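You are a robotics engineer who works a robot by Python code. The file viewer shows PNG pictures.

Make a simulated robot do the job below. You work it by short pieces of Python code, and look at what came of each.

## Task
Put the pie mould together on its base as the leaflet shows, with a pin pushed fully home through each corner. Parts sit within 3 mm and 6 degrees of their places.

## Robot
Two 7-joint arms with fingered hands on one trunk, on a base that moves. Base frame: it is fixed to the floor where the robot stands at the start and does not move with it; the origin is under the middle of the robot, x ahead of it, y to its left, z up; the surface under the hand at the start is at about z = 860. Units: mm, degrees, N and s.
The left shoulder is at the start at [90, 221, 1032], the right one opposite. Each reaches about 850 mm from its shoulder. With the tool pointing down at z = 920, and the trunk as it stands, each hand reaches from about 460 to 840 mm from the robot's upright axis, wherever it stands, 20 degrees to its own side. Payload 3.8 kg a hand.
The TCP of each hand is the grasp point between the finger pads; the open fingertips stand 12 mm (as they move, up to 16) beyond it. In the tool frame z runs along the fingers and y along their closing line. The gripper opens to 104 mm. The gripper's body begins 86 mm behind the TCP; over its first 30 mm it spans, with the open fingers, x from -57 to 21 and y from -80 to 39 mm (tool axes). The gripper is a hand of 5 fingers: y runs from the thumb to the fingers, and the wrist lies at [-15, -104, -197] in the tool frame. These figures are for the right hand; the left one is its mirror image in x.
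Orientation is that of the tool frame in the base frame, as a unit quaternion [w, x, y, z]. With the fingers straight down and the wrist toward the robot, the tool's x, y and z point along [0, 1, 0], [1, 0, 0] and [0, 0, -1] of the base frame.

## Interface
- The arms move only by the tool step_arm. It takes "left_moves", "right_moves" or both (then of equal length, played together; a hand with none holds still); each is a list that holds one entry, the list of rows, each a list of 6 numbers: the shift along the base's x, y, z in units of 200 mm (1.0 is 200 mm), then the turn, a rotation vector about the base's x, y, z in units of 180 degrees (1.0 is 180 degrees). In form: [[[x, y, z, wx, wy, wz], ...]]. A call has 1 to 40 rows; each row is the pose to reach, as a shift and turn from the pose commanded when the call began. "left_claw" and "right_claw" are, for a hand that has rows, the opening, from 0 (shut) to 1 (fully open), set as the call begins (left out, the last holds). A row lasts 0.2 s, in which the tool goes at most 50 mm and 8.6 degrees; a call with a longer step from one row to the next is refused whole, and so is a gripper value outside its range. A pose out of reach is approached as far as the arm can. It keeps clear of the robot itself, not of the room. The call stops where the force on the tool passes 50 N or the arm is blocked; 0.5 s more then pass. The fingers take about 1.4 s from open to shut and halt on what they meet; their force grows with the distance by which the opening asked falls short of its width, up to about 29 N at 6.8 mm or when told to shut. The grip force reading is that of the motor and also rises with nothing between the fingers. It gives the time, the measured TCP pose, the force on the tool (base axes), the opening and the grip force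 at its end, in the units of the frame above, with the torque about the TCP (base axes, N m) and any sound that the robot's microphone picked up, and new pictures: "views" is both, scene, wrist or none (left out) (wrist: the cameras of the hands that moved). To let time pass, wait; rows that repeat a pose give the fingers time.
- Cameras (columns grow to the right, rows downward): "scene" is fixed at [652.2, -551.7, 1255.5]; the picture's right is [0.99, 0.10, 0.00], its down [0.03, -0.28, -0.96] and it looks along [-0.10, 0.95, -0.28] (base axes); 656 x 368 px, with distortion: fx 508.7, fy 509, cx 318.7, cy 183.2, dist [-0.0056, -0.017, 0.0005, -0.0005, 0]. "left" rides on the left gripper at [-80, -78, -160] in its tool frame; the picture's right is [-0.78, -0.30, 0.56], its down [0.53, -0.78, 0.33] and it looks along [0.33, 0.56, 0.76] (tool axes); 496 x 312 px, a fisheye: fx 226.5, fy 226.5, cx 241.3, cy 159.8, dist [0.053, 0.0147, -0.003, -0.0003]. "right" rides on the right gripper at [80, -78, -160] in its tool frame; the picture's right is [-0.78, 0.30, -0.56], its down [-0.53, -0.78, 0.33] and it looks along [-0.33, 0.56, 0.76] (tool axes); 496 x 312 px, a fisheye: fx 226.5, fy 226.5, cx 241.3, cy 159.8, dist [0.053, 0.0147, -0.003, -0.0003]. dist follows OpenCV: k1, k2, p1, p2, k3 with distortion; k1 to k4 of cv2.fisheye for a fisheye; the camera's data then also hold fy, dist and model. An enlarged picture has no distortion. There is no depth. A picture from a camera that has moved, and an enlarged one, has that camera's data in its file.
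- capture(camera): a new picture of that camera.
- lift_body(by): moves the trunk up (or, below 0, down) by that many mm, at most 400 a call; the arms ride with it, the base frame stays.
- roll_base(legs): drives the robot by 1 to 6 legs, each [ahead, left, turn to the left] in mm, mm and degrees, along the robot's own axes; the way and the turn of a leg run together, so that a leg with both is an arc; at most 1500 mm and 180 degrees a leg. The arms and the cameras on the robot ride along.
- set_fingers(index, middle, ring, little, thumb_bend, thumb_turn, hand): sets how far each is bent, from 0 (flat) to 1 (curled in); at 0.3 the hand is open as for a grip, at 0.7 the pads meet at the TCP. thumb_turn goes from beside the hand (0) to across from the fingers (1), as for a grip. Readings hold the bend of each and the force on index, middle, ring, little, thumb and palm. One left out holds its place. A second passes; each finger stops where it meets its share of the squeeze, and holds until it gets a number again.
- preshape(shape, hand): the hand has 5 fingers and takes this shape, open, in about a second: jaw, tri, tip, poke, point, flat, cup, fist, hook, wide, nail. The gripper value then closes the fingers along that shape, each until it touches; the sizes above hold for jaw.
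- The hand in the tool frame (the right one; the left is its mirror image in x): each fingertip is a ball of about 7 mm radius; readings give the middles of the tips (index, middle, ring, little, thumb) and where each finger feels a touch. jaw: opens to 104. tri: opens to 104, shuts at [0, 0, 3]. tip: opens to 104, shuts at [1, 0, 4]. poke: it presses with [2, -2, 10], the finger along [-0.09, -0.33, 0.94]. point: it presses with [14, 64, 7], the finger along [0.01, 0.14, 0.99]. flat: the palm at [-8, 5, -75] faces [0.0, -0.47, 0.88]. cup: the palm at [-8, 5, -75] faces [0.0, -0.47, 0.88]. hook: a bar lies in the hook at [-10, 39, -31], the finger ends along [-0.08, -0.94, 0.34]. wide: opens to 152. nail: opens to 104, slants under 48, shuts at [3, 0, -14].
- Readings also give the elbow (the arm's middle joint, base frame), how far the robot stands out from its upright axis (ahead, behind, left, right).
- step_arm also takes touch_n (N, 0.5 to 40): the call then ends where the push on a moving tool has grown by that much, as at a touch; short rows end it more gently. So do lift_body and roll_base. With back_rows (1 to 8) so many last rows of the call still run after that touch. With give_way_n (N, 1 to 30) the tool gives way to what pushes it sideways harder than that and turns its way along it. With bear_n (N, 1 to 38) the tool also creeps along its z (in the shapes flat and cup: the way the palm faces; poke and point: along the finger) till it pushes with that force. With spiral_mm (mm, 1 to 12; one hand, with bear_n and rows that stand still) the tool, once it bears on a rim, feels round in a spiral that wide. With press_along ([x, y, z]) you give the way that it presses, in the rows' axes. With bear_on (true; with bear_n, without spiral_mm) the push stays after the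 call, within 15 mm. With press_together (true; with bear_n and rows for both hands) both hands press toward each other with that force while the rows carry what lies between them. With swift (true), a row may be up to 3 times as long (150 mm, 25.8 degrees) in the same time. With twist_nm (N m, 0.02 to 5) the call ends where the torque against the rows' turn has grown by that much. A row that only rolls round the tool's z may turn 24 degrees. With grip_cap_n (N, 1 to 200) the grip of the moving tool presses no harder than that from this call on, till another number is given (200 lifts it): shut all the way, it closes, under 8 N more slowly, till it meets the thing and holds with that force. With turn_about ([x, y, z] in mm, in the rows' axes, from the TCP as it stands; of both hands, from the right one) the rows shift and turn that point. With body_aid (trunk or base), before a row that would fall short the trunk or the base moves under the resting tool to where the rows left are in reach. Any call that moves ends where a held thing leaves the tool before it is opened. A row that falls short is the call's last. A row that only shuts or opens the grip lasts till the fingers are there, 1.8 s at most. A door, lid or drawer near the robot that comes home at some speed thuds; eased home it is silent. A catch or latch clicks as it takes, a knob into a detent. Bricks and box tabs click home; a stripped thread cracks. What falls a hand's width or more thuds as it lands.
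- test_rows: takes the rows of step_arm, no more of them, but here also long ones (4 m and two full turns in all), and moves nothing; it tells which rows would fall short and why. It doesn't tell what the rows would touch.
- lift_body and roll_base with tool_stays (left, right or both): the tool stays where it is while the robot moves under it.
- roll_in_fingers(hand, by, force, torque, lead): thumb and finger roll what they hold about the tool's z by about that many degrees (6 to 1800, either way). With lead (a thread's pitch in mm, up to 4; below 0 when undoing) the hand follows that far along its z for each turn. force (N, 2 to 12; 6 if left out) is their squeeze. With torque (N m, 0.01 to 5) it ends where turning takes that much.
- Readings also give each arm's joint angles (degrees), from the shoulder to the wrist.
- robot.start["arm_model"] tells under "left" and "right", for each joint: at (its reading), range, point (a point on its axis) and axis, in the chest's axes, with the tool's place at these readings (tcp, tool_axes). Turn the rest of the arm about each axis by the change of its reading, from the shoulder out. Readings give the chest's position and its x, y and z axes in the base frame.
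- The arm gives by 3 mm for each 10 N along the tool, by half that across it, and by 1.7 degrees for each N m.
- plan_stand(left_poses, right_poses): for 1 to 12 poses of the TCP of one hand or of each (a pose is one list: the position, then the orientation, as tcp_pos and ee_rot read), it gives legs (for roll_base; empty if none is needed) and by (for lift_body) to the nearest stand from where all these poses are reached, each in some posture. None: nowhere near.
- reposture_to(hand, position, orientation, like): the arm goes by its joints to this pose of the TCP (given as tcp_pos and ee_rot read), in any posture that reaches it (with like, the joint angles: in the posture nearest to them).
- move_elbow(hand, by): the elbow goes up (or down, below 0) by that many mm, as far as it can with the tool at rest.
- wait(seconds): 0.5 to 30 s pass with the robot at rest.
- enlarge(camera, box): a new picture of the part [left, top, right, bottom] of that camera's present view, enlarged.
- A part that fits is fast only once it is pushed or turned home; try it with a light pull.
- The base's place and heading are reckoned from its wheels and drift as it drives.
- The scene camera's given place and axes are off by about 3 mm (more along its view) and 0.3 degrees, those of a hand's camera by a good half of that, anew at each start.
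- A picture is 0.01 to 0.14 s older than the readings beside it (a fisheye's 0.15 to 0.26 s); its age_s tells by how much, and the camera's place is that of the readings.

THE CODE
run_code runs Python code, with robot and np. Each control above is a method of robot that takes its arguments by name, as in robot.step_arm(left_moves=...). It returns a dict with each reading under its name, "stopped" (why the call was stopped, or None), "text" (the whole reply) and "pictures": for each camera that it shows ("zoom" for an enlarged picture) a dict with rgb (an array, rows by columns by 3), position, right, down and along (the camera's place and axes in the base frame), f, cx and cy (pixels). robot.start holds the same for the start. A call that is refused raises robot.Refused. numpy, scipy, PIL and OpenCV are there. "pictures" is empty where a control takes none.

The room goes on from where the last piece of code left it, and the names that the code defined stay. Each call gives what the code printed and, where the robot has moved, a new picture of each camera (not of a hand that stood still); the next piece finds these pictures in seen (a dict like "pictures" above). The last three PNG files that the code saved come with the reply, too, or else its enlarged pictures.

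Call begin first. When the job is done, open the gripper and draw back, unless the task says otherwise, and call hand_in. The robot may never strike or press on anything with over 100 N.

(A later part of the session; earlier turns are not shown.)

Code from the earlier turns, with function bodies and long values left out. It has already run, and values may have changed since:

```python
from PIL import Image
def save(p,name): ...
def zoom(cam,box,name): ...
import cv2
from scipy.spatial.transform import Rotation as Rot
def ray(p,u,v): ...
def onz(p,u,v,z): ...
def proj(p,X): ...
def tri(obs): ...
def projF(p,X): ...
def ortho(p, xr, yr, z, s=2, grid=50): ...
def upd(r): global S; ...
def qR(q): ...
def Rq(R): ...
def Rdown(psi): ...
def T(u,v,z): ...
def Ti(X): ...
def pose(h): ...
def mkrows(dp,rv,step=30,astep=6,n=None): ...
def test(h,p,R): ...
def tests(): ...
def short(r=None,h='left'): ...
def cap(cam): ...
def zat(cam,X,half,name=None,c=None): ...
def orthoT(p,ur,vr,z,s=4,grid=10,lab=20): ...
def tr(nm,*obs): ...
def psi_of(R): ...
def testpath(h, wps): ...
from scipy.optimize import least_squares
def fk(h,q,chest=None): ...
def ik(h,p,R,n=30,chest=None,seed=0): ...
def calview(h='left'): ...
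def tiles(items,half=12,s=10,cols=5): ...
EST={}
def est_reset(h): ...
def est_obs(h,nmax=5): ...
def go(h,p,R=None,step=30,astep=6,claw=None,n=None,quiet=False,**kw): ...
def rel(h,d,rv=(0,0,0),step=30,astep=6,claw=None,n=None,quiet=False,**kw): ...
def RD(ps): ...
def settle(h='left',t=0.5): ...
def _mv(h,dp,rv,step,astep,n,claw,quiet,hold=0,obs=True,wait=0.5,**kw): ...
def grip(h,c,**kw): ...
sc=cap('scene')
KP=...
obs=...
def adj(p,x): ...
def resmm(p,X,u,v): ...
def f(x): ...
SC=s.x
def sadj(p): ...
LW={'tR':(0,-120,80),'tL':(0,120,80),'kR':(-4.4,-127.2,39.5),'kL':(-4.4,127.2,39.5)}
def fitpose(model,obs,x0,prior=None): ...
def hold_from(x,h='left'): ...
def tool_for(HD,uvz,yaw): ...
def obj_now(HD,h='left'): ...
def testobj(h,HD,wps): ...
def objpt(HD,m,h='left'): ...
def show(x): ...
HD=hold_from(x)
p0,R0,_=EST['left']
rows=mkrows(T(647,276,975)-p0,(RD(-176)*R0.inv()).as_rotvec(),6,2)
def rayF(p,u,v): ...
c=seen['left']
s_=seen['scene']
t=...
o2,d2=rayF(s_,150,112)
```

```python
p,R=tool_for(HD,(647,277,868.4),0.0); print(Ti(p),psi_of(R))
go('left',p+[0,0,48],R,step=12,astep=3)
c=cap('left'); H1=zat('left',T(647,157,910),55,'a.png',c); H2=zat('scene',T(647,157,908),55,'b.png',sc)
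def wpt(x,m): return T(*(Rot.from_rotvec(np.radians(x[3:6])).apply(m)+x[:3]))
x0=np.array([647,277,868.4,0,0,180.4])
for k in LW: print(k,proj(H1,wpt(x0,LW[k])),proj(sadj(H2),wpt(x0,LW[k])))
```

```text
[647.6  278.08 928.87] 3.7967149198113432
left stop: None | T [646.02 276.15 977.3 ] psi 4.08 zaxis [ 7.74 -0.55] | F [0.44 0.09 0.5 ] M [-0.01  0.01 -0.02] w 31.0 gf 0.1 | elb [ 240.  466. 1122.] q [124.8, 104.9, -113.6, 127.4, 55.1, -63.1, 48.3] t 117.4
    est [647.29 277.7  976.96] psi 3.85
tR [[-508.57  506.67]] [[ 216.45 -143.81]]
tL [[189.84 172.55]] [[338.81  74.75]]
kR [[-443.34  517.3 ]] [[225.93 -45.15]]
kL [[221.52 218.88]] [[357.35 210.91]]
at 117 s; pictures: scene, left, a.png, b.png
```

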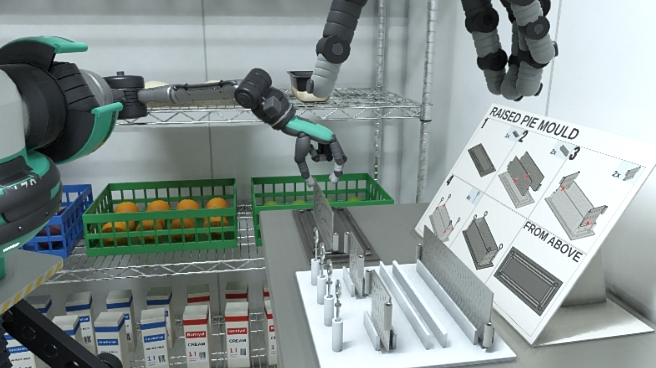

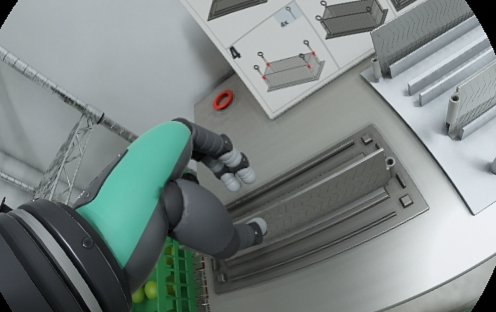

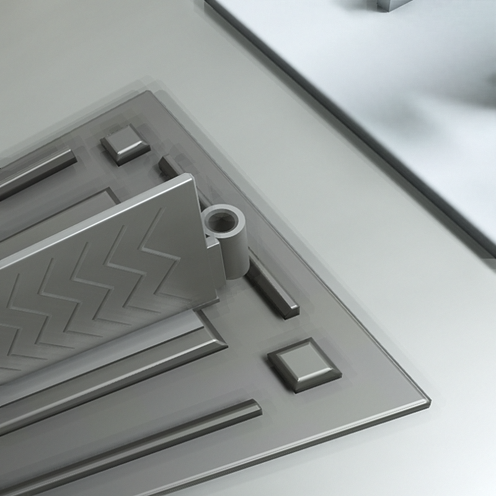

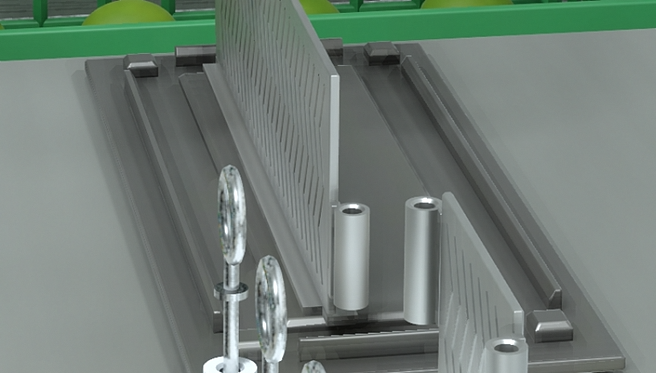

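```python
p,R=tool_for(HD,(646.6,277,868.4),0.0)
go('left',p+[0,0,22],R,step=8,touch_n=3)
go('left',p,R,step=8,touch_n=3)
grip('left',0.12)
H2=zat('scene',T(647,200,915),55,'a.png',sc)
grip('left',0.0)
H2=zat('scene',T(647,200,915),55,'b.png',sc)
rel('left',(0,0,14),step=3)
H2=zat('scene',T(647,200,925),55,'c.png',sc)
```

```text
left stop: None | T [647.1  278.34 950.7 ] psi 4.08 zaxis [ 7.74 -0.55] | F [-0.15 -0.58 -0.6 ] M [ 0.    0.   -0.01] w 31.0 gf 0.1 | elb [ 239.  466. 1124.] q [122.1, 105.1, -116.0, 127.0, 51.5, -59.2, 50.5] t 119.8
    est [647.18 278.14 950.84] psi 3.85
left stop: None | T [647.93 278.75 929.3 ] psi 3.45 zaxis [ 8.06 -0.62] | F [ 0.39  0.31 -0.6 ] M [ 0.03  0.04 -0.02] w 31.3 gf 0.0 | elb [ 238.  466. 1121.] q [121.6, 105.4, -119.1, 126.7, 48.5, -56.1, 51.8] t 121.9
    est [647.35 278.22 928.96] psi 3.73
left stop: None | T [647.83 278.77 929.3 ] psi 3.45 zaxis [ 8.06 -0.62] | F [-0.41  0.83  0.5 ] M [0.01 0.01 0.02] w 12.7 gf 0.1 | elb [ 238.  466. 1121.] q [121.6, 105.4, -119.1, 126.7, 48.5, -56.1, 51.8] t 123.8
    est [647.35 278.22 928.96] psi 3.73
    tips [[-7.4, 13.9, 4.5], [9.0, 14.5, 4.5], [24.9, -7.6, -56.3], [35.8, -7.7, -61.8], [0.6, -15.7, 3.5]] ff [0.0, 0.1, 0.0, 0.0, 0.1, 0.0]
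left stop: None | T [647.86 278.87 928.5 ] psi 3.45 zaxis [ 8.06 -0.62] | F [ 0.19 -0.05  0.6 ] M [0. 0. 0.] w 0.0 gf 29.2 | elb [ 238.  466. 1121.] q [121.6, 105.4, -119.2, 126.7, 48.4, -56.0, 51.8] t 125.2
    est [647.35 278.22 928.96] psi 3.73
    tips [[-4.7, 8.0, 3.8], [9.2, 6.1, 4.3], [25.0, -7.8, -60.3], [36.3, -8.0, -67.5], [0.8, -4.9, 2.7]] ff [13.2, 13.4, 0.0, 0.0, 26.5, 0.1]
left stop: None | T [648.06 279.65 943.5 ] psi 3.52 zaxis [ 8.13 -0.71] | F [-0.37 -0.22 -2.  ] M [-0.01  0.01 -0.03] w 0.0 gf 29.0 | elb [ 239.  464. 1120.] q [122.1, 105.3, -116.8, 127.1, 50.7, -58.1, 50.5] t 127.2
    est [647.49 278.5  943.07] psi 3.69
at 127 s; pictures: scene, left, a.png, b.png, c.png
```

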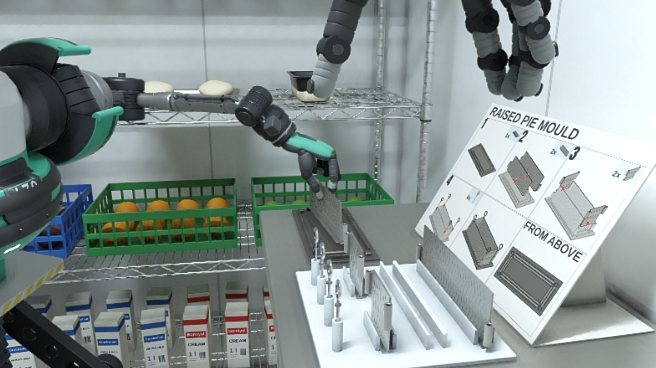

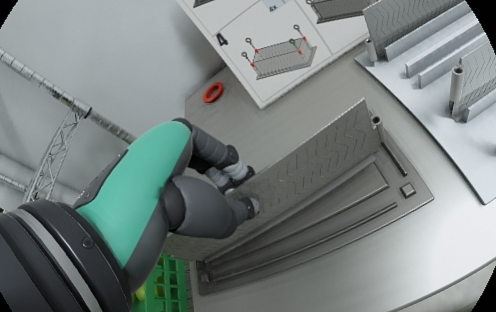

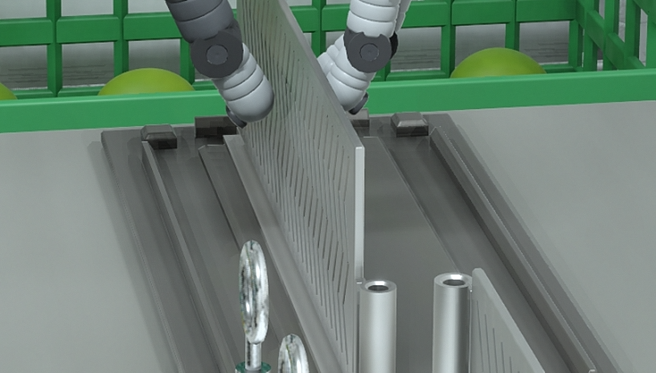

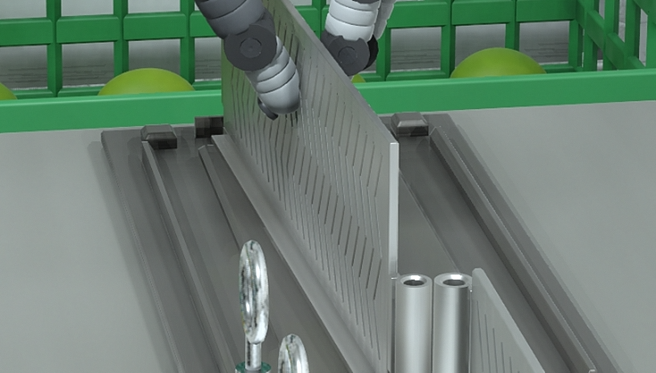

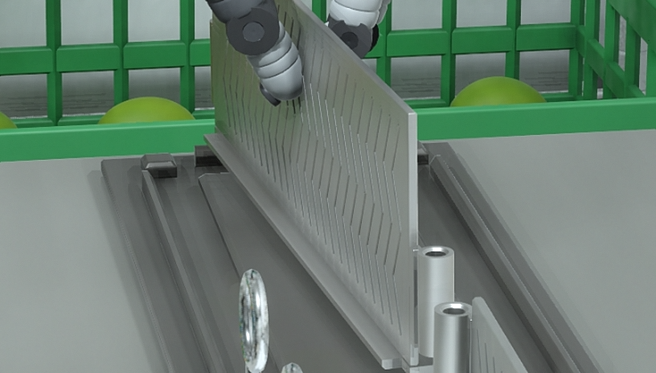

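```python
rel('left',(0,0,8),step=4)
rel('left',(50,0,0),rv=(0,0,-5),step=8,astep=1.5)
c=cap('left'); H1=zat('left',T(700,157,920),55,'a.png',c); H2=zat('scene',T(700,157,925),60,'b.png',sc); H3=zat('scene',T(700,400,925),60,'c.png',sc)
```

```text
left stop: None | T [648.87 277.99 951.4 ] psi 3.52 zaxis [ 8.13 -0.71] | F [ 0.49  0.29 -2.2 ] M [0.   0.   0.02] w 0.0 gf 28.9 | elb [ 239.  464. 1120.] q [122.4, 105.2, -115.7, 127.1, 51.9, -59.0, 49.8] t 128.4
    est [647.77 278.4  951.13] psi 3.65
left stop: None | T [699.17 278.   949.8 ] psi -1.42 zaxis [ 8.18 -0.99] | F [ 0.1   0.39 -2.7 ] M [0.04 0.01 0.02] w 0.0 gf 29.1 | elb [ 278.  458. 1138.] q [120.9, 96.2, -115.7, 115.4, 58.3, -51.8, 43.3] t 130.8
    est [698.05 278.32 950.87] psi -1.36
at 131 s; pictures: scene, left, a.png, b.png, c.png
```

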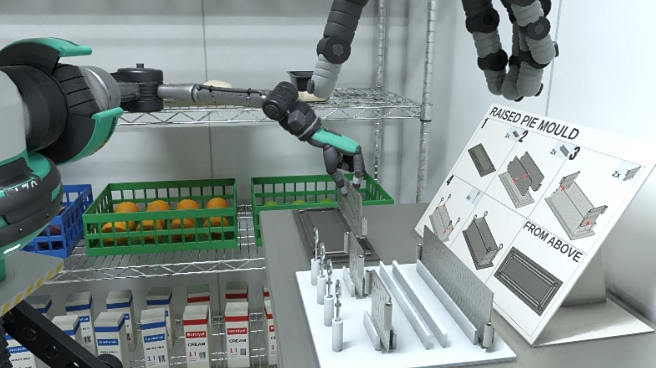

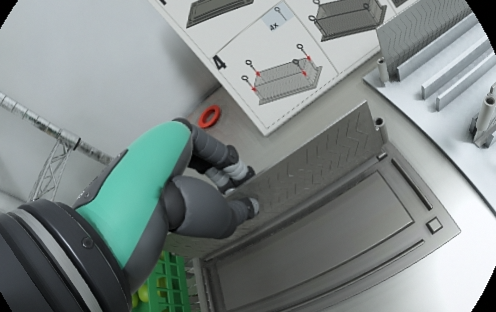

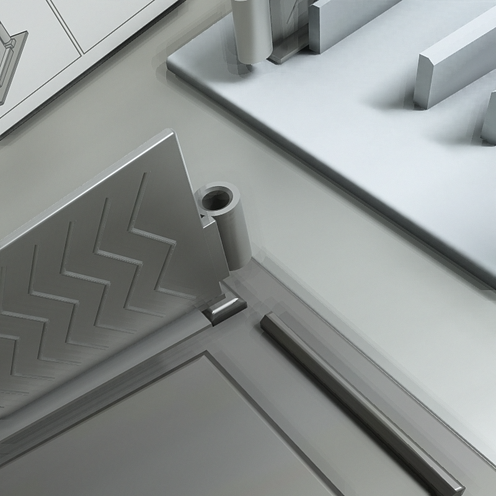

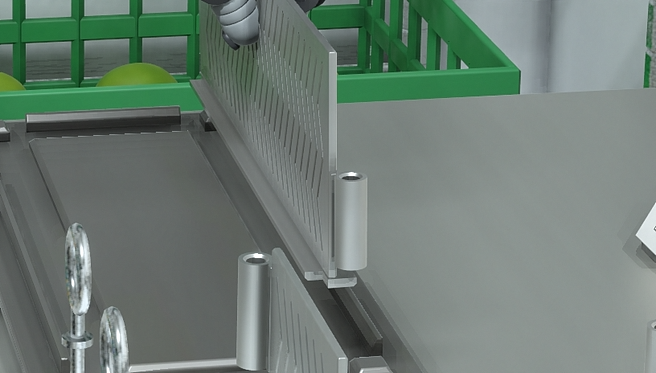

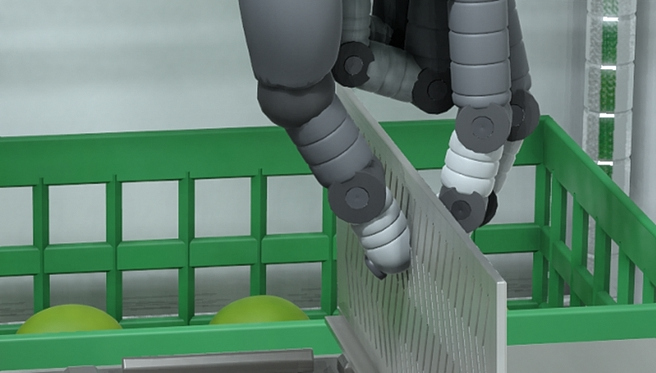

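```python
BX=np.array([664.8,276.8,864.0,0,0,0.6])
def rect(u0,u1,v0,v1,z): return [[(u0,v0,z),(u1,v0,z),(u1,v1,z),(u0,v1,z),(u0,v0,z)]]
def circ(u,v,z,r): return [[(u+r*np.cos(a),v+r*np.sin(a),z) for a in np.linspace(0,2*np.pi,25)]]
BASEM=rect(-64.5,64.5,-145,145,0)+rect(-31.8,31.8,-112.3,112.3,4.3)
for a in(-1,1):
    for b in(-1,1): BASEM+=rect(a*46.25-4.1,a*46.25+4.1,b*127-4.1,b*127+4.1,6)
def wallm(L,kz0,kz1):
    m=[[(0,-L,2),(0,-L,80),(0,L,80),(0,L,2)]]
    for s in(-1,1):
        m+=circ(-4.4,s*(L+7.1),kz1,5)+circ(-4.4,s*(L+7.1),kz0,5)
    m+=[[(-8,-L,2),(-8,L,2)],[(8,-L+7,2),(8,L-7,2)]]
    return m
LWM=wallm(120,7,39.5); EWM=wallm(39.3,41,75.5)
def overlay(p,items,sc=2):
    im=cv2.resize(p['rgb'].astype('uint8'),None,fx=sc,fy=sc,interpolation=cv2.INTER_CUBIC)
    for x,M,col in items:
        R=Rot.from_rotvec(np.radians(x[3:6]))
        for pl in M:
            P=R.apply(np.array(pl,float))+x[:3]; uv=(proj(p,T(*P.T).T)+0.5)*sc-0.5
            cv2.polylines(im,[np.round(uv*16).astype(np.int32)],False,col,1,cv2.LINE_AA,4)
    return im
def sv(im,n): Image.fromarray(im).save(n)
x=fitpose(LW,[(H1,171,131,'tL'),(H1,217,199,'kL'),(sadj(H2),333,52,'tL'),(sadj(H2),351,176,'kL'),(sadj(H3),501,281,'tL')],[698,277,890,0,0,180],prior=[100,100,100,5,5,5]); show(x)
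Z1=zat('scene',T(665,150,880),45,None,sc); Z2=zat('scene',T(665,400,885),45,None,sc)
sv(overlay(sadj(Z1),[(BX,BASEM,(255,0,0))]),'a.png'); sv(overlay(sadj(Z2),[(BX,BASEM,(255,0,0)),(x,LWM,(0,255,255))]),'b.png'); sv(overlay(H1,[(BX,BASEM,(255,0,0)),(x,LWM,(0,255,255))]),'c.png')
```

```text
pose [700.07 274.4  891.75  -1.48   2.97 179.86] res [[0.4, 0.1], [0.1, 0.7], [0.1, -0.6], [0.4, 0.3], [0.3, -0.2]]
pos [700.07 274.4  891.75] yaw,pitch(v),roll(u) [179.87  -0.94  -1.89]
at 131 s; pictures: a.png, b.png, c.png
```

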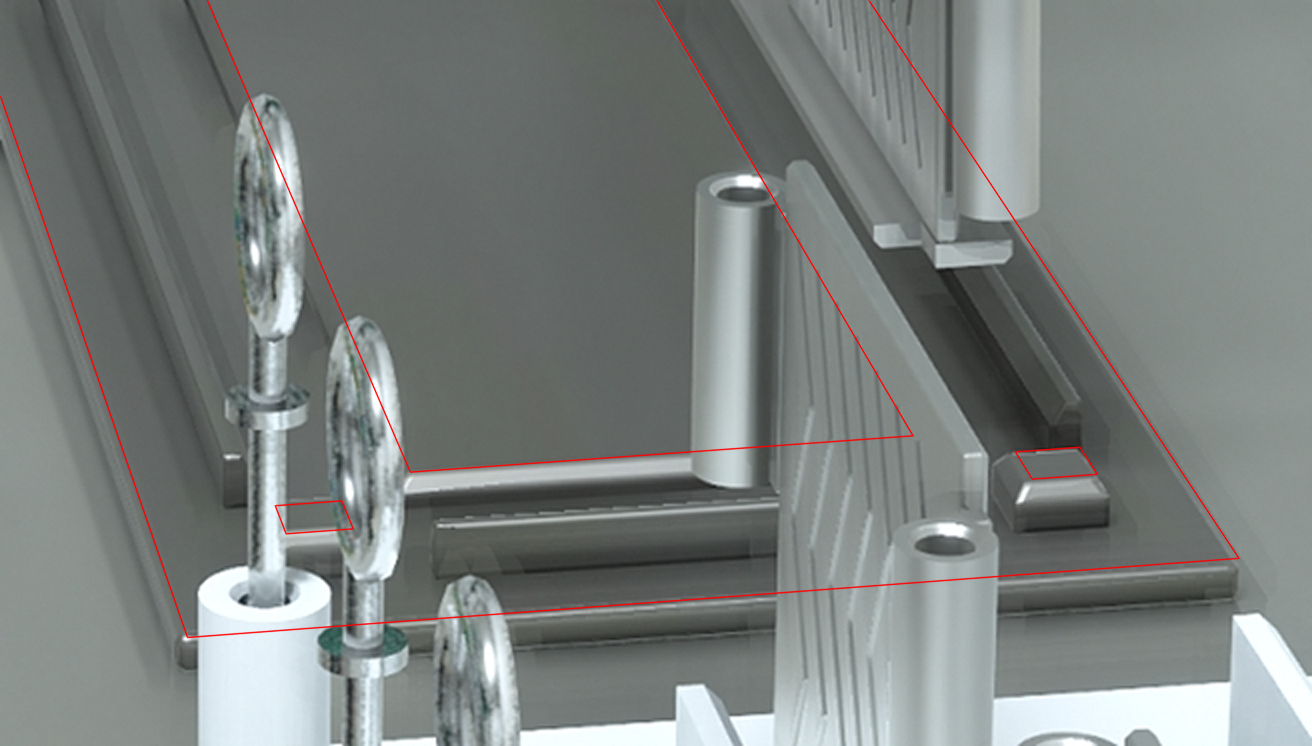

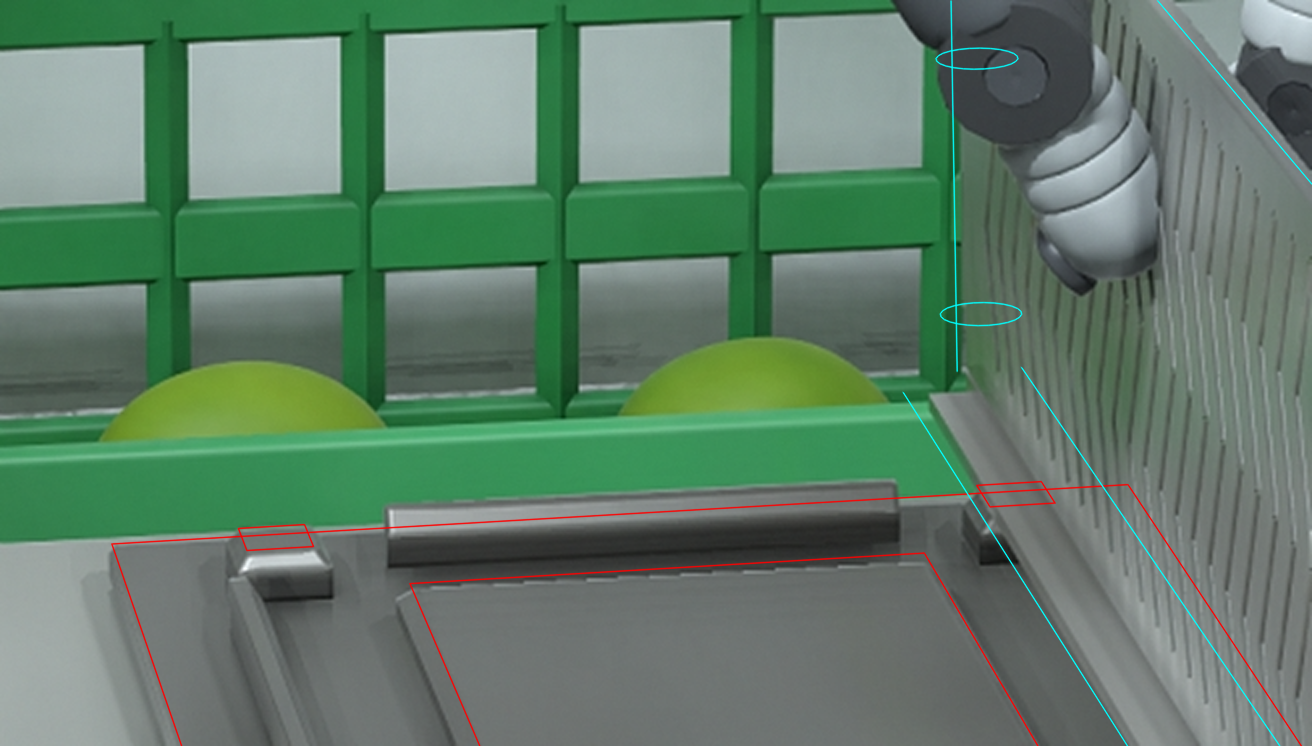

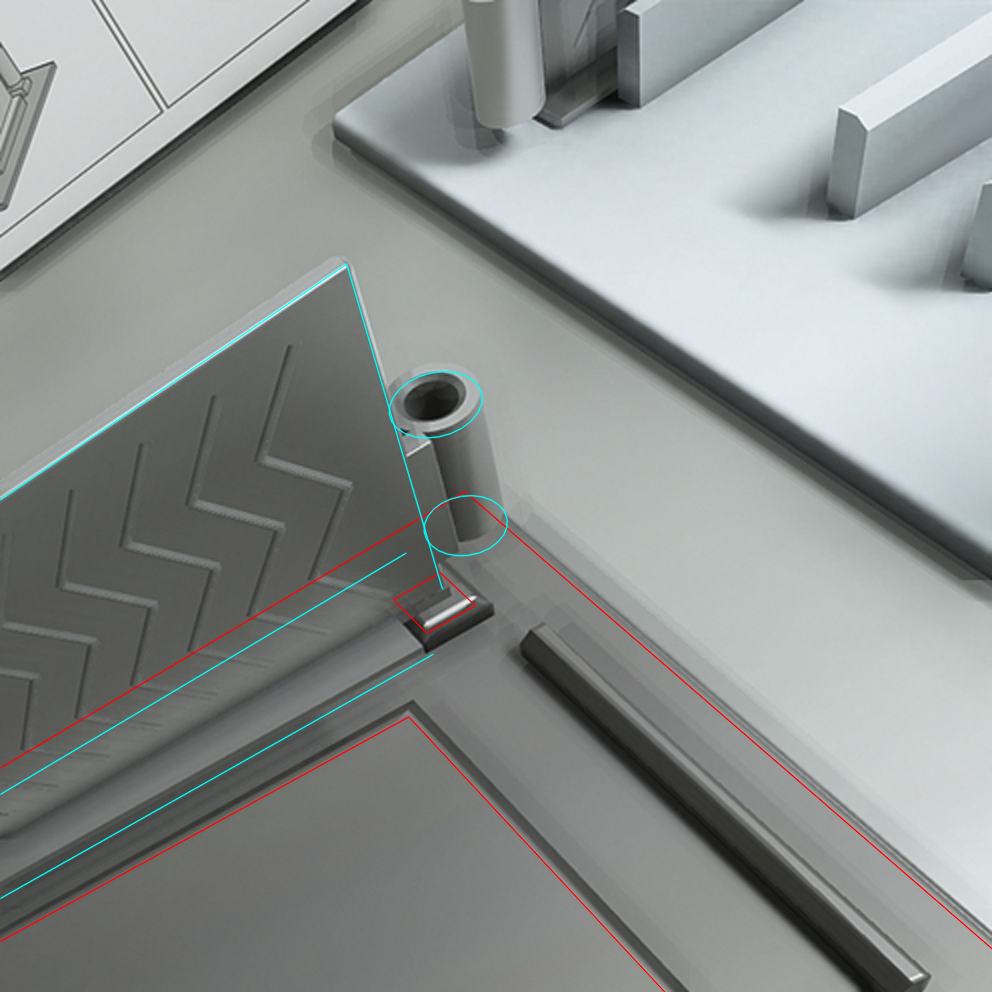

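```python
def bpt(m): return wpt(BX,m)
obsB=[(Z1,1055/2,467/2,(46.25,-127,6)),(Z2,277/2,543/2,(-46.25,127,6)),(Z2,410/2,592/2,(-31.8,112.3,4.3)),(Z2,924/2,563/2,(31.8,112.3,4.3)),(Z1,1237/2,564/2,(64.5,-145,0))]
def f(x): return np.r_[np.concatenate([resmm(adj(p,x),T(*KP[k]),u,v) for p,u,v,k in obs])/0.9,np.concatenate([resmm(adj(p,x),bpt(m),u-.25,v-.25) for p,u,v,m in obsB])/0.25,x[:3]/4,x[3:]/0.35]
SC=least_squares(f,SC).x; print(SC,(f(SC)[22:-6]*0.25).reshape(-1,2))
LW.update({'fiL':(7.4,112,3),'fiR':(7.4,-112,3),'foL':(-7.4,120,3),'foR':(-7.4,-120,3)})
x=fitpose(LW,[(H1,171,131,'tL'),(H1,217,199,'kL'),(sadj(H2),333,52,'tL'),(sadj(H2),351,176,'kL'),(sadj(Z1),873/2,224/2,'fiL'),(sadj(Z1),1012/2,240/2,'foL'),(sadj(Z2),930/2,395/2,'fiR')],x); show(x)
def wallm(L,kz0,kz1):
    m=[[(0,-L,3),(0,-L,80),(0,L,80),(0,L,3)]]
    for s in(-1,1):
        m+=circ(-4.4,s*(L+7.1),kz1,5)+circ(-4.4,s*(L+7.1),kz0,5)
    m+=[[(-7.4,-L,3),(-7.4,L,3)],[(7.4,-L+8,3),(7.4,L-8,3)]]
    return m
LWM=wallm(120,7,39.5); EWM=wallm(39.3,41,75.5)
sv(overlay(sadj(Z1),[(BX,BASEM,(255,0,0)),(x,LWM,(0,255,255))]),'a.png'); sv(overlay(sadj(Z2),[(BX,BASEM,(255,0,0)),(x,LWM,(0,255,255))]),'b.png'); sv(overlay(H1,[(BX,BASEM,(255,0,0)),(x,LWM,(0,255,255))]),'c.png')
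```

```text
[-3.88  2.18  1.98  0.15  0.08 -0.12] [[ 0.01  0.08]
 [-0.11  0.2 ]
 [ 0.01 -0.13]
 [ 0.07 -0.12]
 [ 0.08 -0.1 ]]
pose [701.26 274.31 891.76  -1.23   3.2  179.17] res [[0.2, 0.0], [0.2, 0.6], [0.2, -0.4], [0.3, 0.5], [0.5, -0.2], [-0.3, -0.4], [-0.0, 0.1]]
pos [701.26 274.31 891.76] yaw,pitch(v),roll(u) [179.19  -0.78  -2.05]
at 131 s; pictures: a.png, b.png, c.png
```

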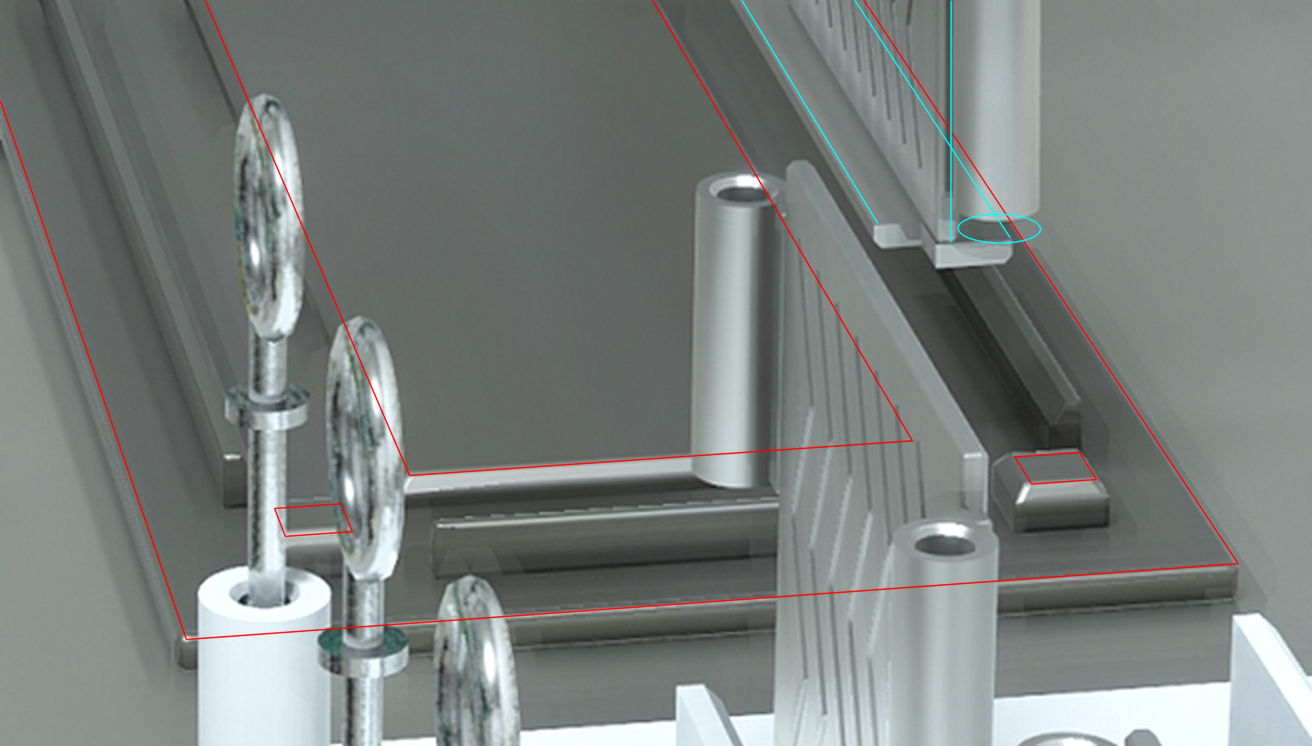

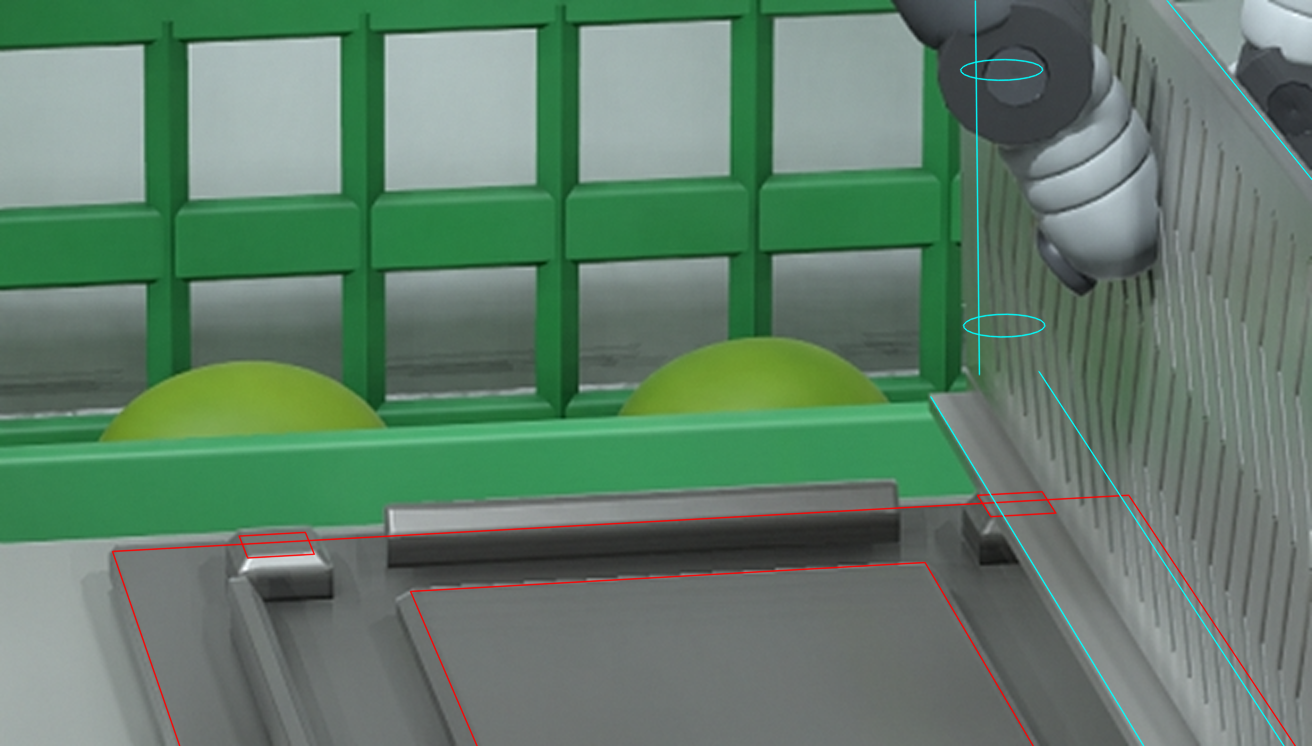

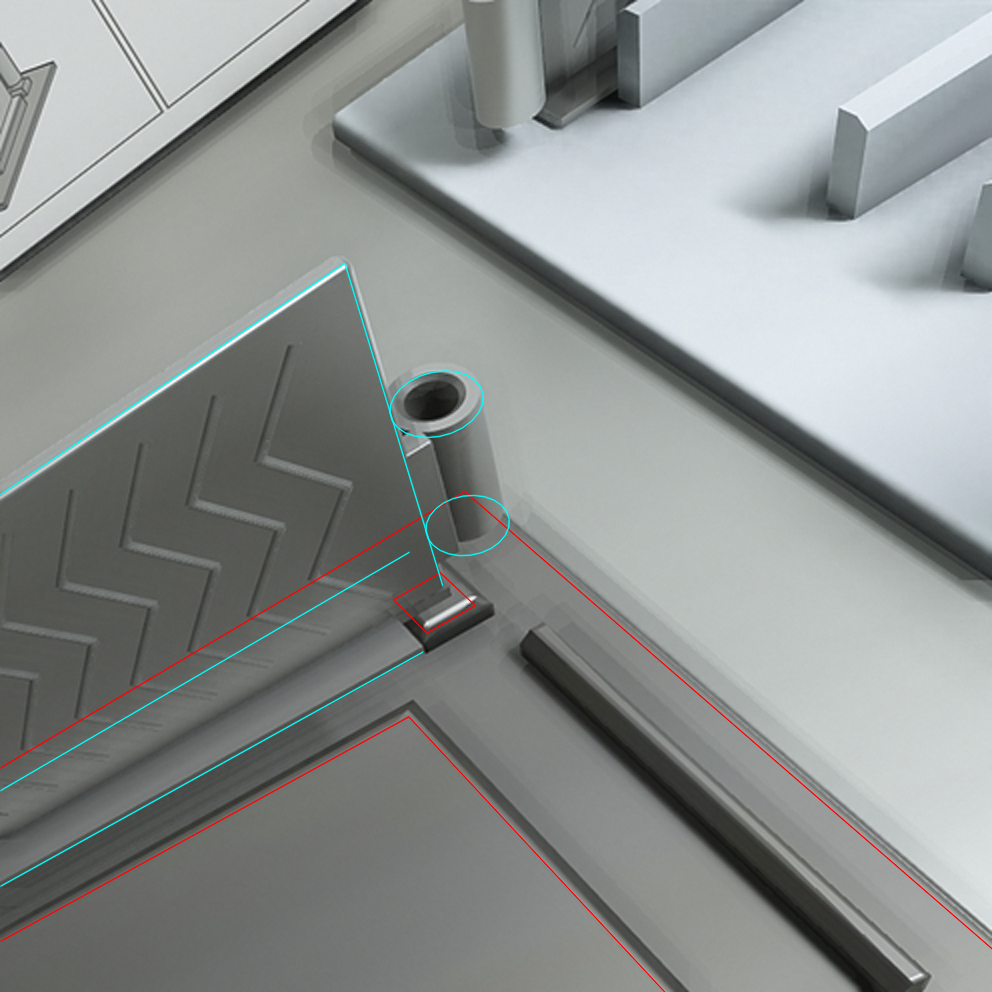

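```python
LWM=wallm(120,10,39.5)
HD=hold_from(x)
FAR=Ti(bpt((41.8,0,0))); NEAR=Ti(bpt((-41.8,0,0))); print(FAR,NEAR)
go('left',*tool_for(HD,FAR+[0,0,20],180.6),step=4,astep=1)
go('left',*tool_for(HD,FAR+[0,0,9],180.6),step=3,astep=1)
def look_long(u,HD):
    global H1,Z1,Z2,xp
    xp=obj_now(HD); c=cap('left')
    H1=zat('left',T(u,157,xp[2]+28),50,None,c); Z1=zat('scene',T(u,153,xp[2]+18),45,None,sc); Z2=zat('scene',T(u,400,xp[2]+10),45,None,sc)
    it=[(BX,BASEM,(255,0,0)),(xp,LWM,(0,255,255))]
    sv(overlay(sadj(Z1),it),'a.png'); sv(overlay(sadj(Z2),it),'b.png'); sv(overlay(H1,it),'c.png'); show(xp)
look_long(707,HD)
```

```text
[706.6  277.24 864.  ] [623.   276.36 864.  ]
left stop: None | T [704.88 278.9  944.4 ] psi -0.42 zaxis [7.35 1.33] | F [ 0.19 -0.05 -2.6 ] M [-0.    0.02  0.05] w 0.0 gf 28.8 | elb [ 291.  456. 1145.] q [120.0, 93.7, -116.1, 114.2, 56.0, -53.3, 45.9] t 132.3
    est [704.29 279.03 943.48] psi -0.28
left stop: None | T [704.68 278.53 932.2 ] psi -0.42 zaxis [7.35 1.33] | F [-0.   -0.41 -0.9 ] M [ 0.03 -0.02 -0.02] w 0.0 gf 28.6 | elb [ 293.  455. 1142.] q [118.7, 93.3, -116.9, 113.9, 54.5, -51.7, 47.3] t 133.8
    est [704.25 278.96 932.24] psi -0.28
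pos [706.72 277.2  872.99] yaw,pitch(v),roll(u) [-179.43   -0.01    0.07]
at 134 s; pictures: scene, left, a.png, b.png, c.png
```

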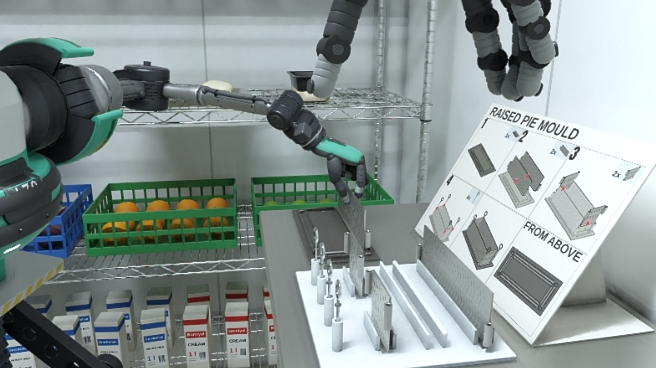

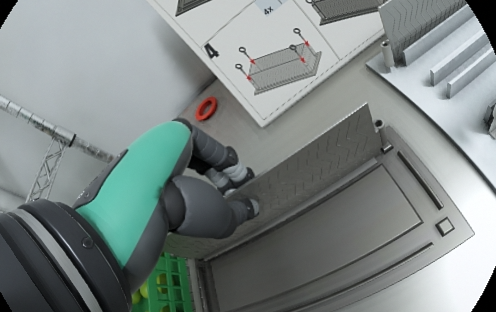

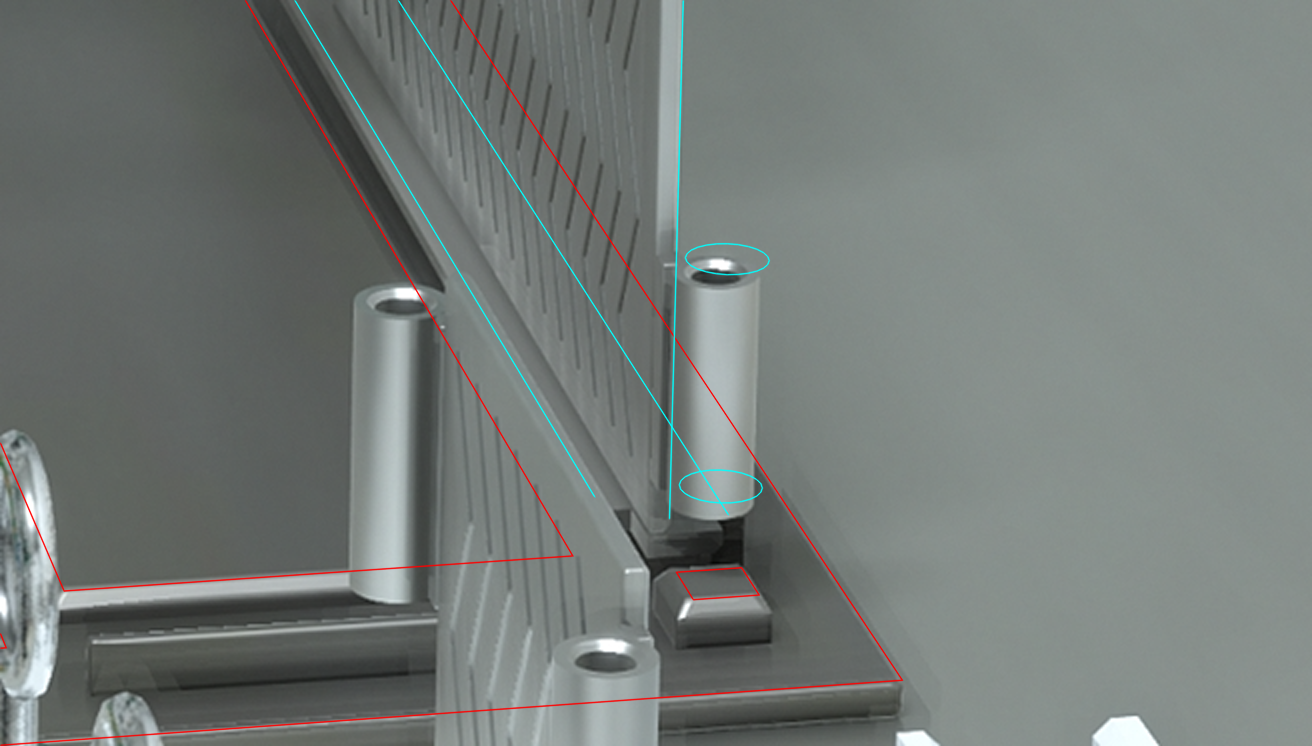

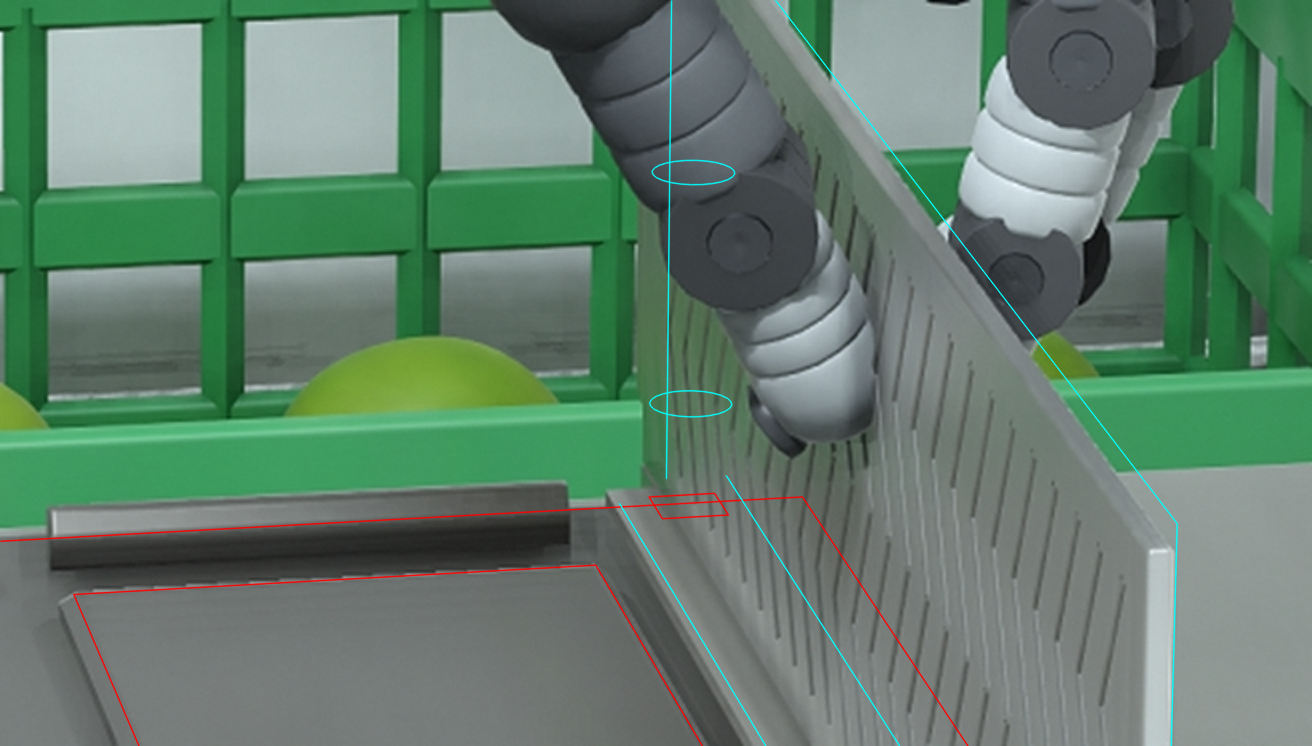

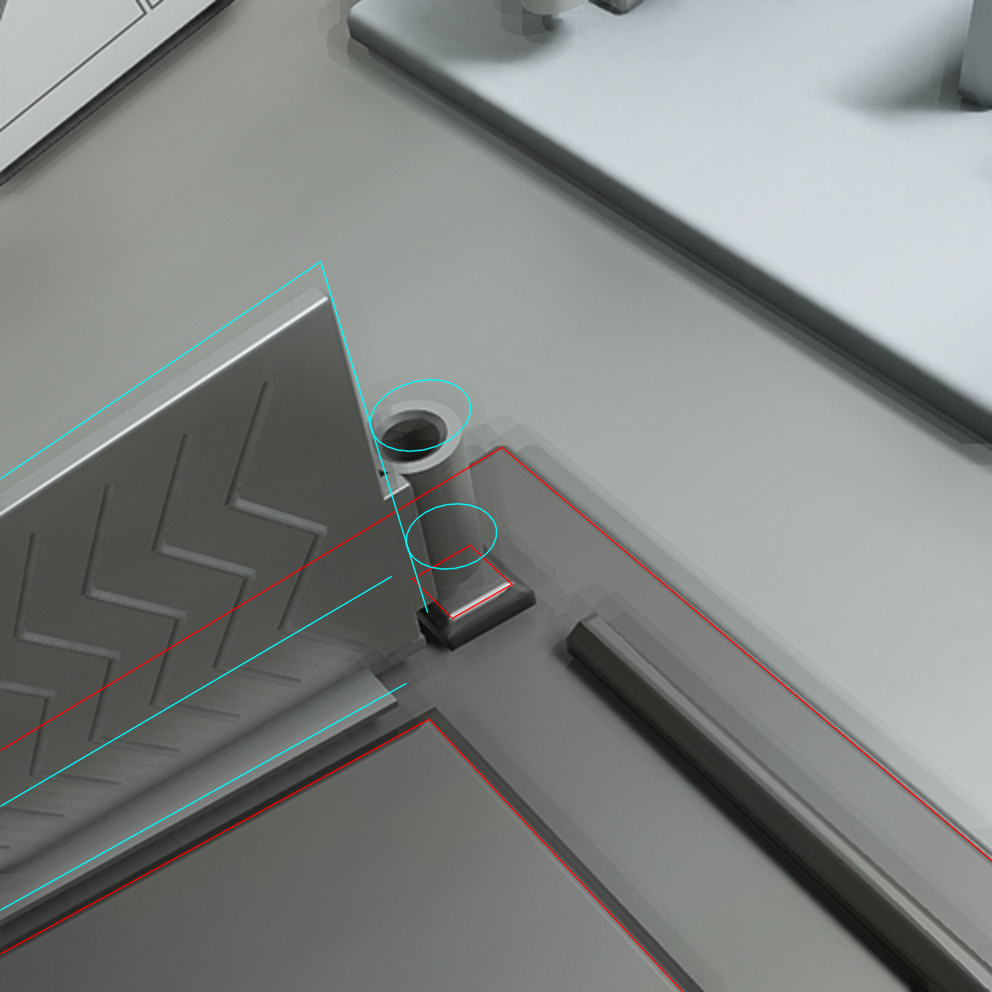

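```python
def o2(p,u,v,k): return ((sadj(p) if p.get('cam')=='scene' else p),u/2-.25,v/2-.25,k)
x=fitpose(LW,[o2(Z1,717,272,'kL'),o2(Z1,722,528,'foL'),o2(Z2,606,491,'fiR'),o2(Z2,1160,547,'tL'),o2(H1,320,293,'tL'),o2(H1,413,436,'kL'),o2(H1,397,700,'fiL')],xp); show(x)
HD=hold_from(x)
go('left',*tool_for(HD,FAR+[0,0,9],180.6),step=3,astep=1)
look_long(707,HD)
```

```text
pose [ 706.01  279.37  872.18    1.17    1.4  -179.19] res [[0.1, 0.3], [-0.1, -0.3], [-0.0, 0.2], [0.1, -0.2], [0.3, -0.3], [0.0, 0.2], [-0.3, 0.1]]
pos [706.01 279.37 872.18] yaw,pitch(v),roll(u) [-179.19   -0.74    0.9 ]
left stop: None | T [705.62 277.36 933.  ] psi -0.28 zaxis [6.56 0.29] | F [-0.2  -0.36 -1.2 ] M [ 0.02 -0.01  0.  ] w 0.0 gf 28.6 | elb [ 293.  453. 1145.] q [118.8, 92.9, -116.6, 112.9, 56.6, -51.5, 46.3] t 135.1
    est [705.62 277.7  933.06] psi -0.35
pos [706.6  277.18 872.98] yaw,pitch(v),roll(u) [-179.38   -0.      0.03]
at 135 s; pictures: scene, a.png, b.png, c.png
```

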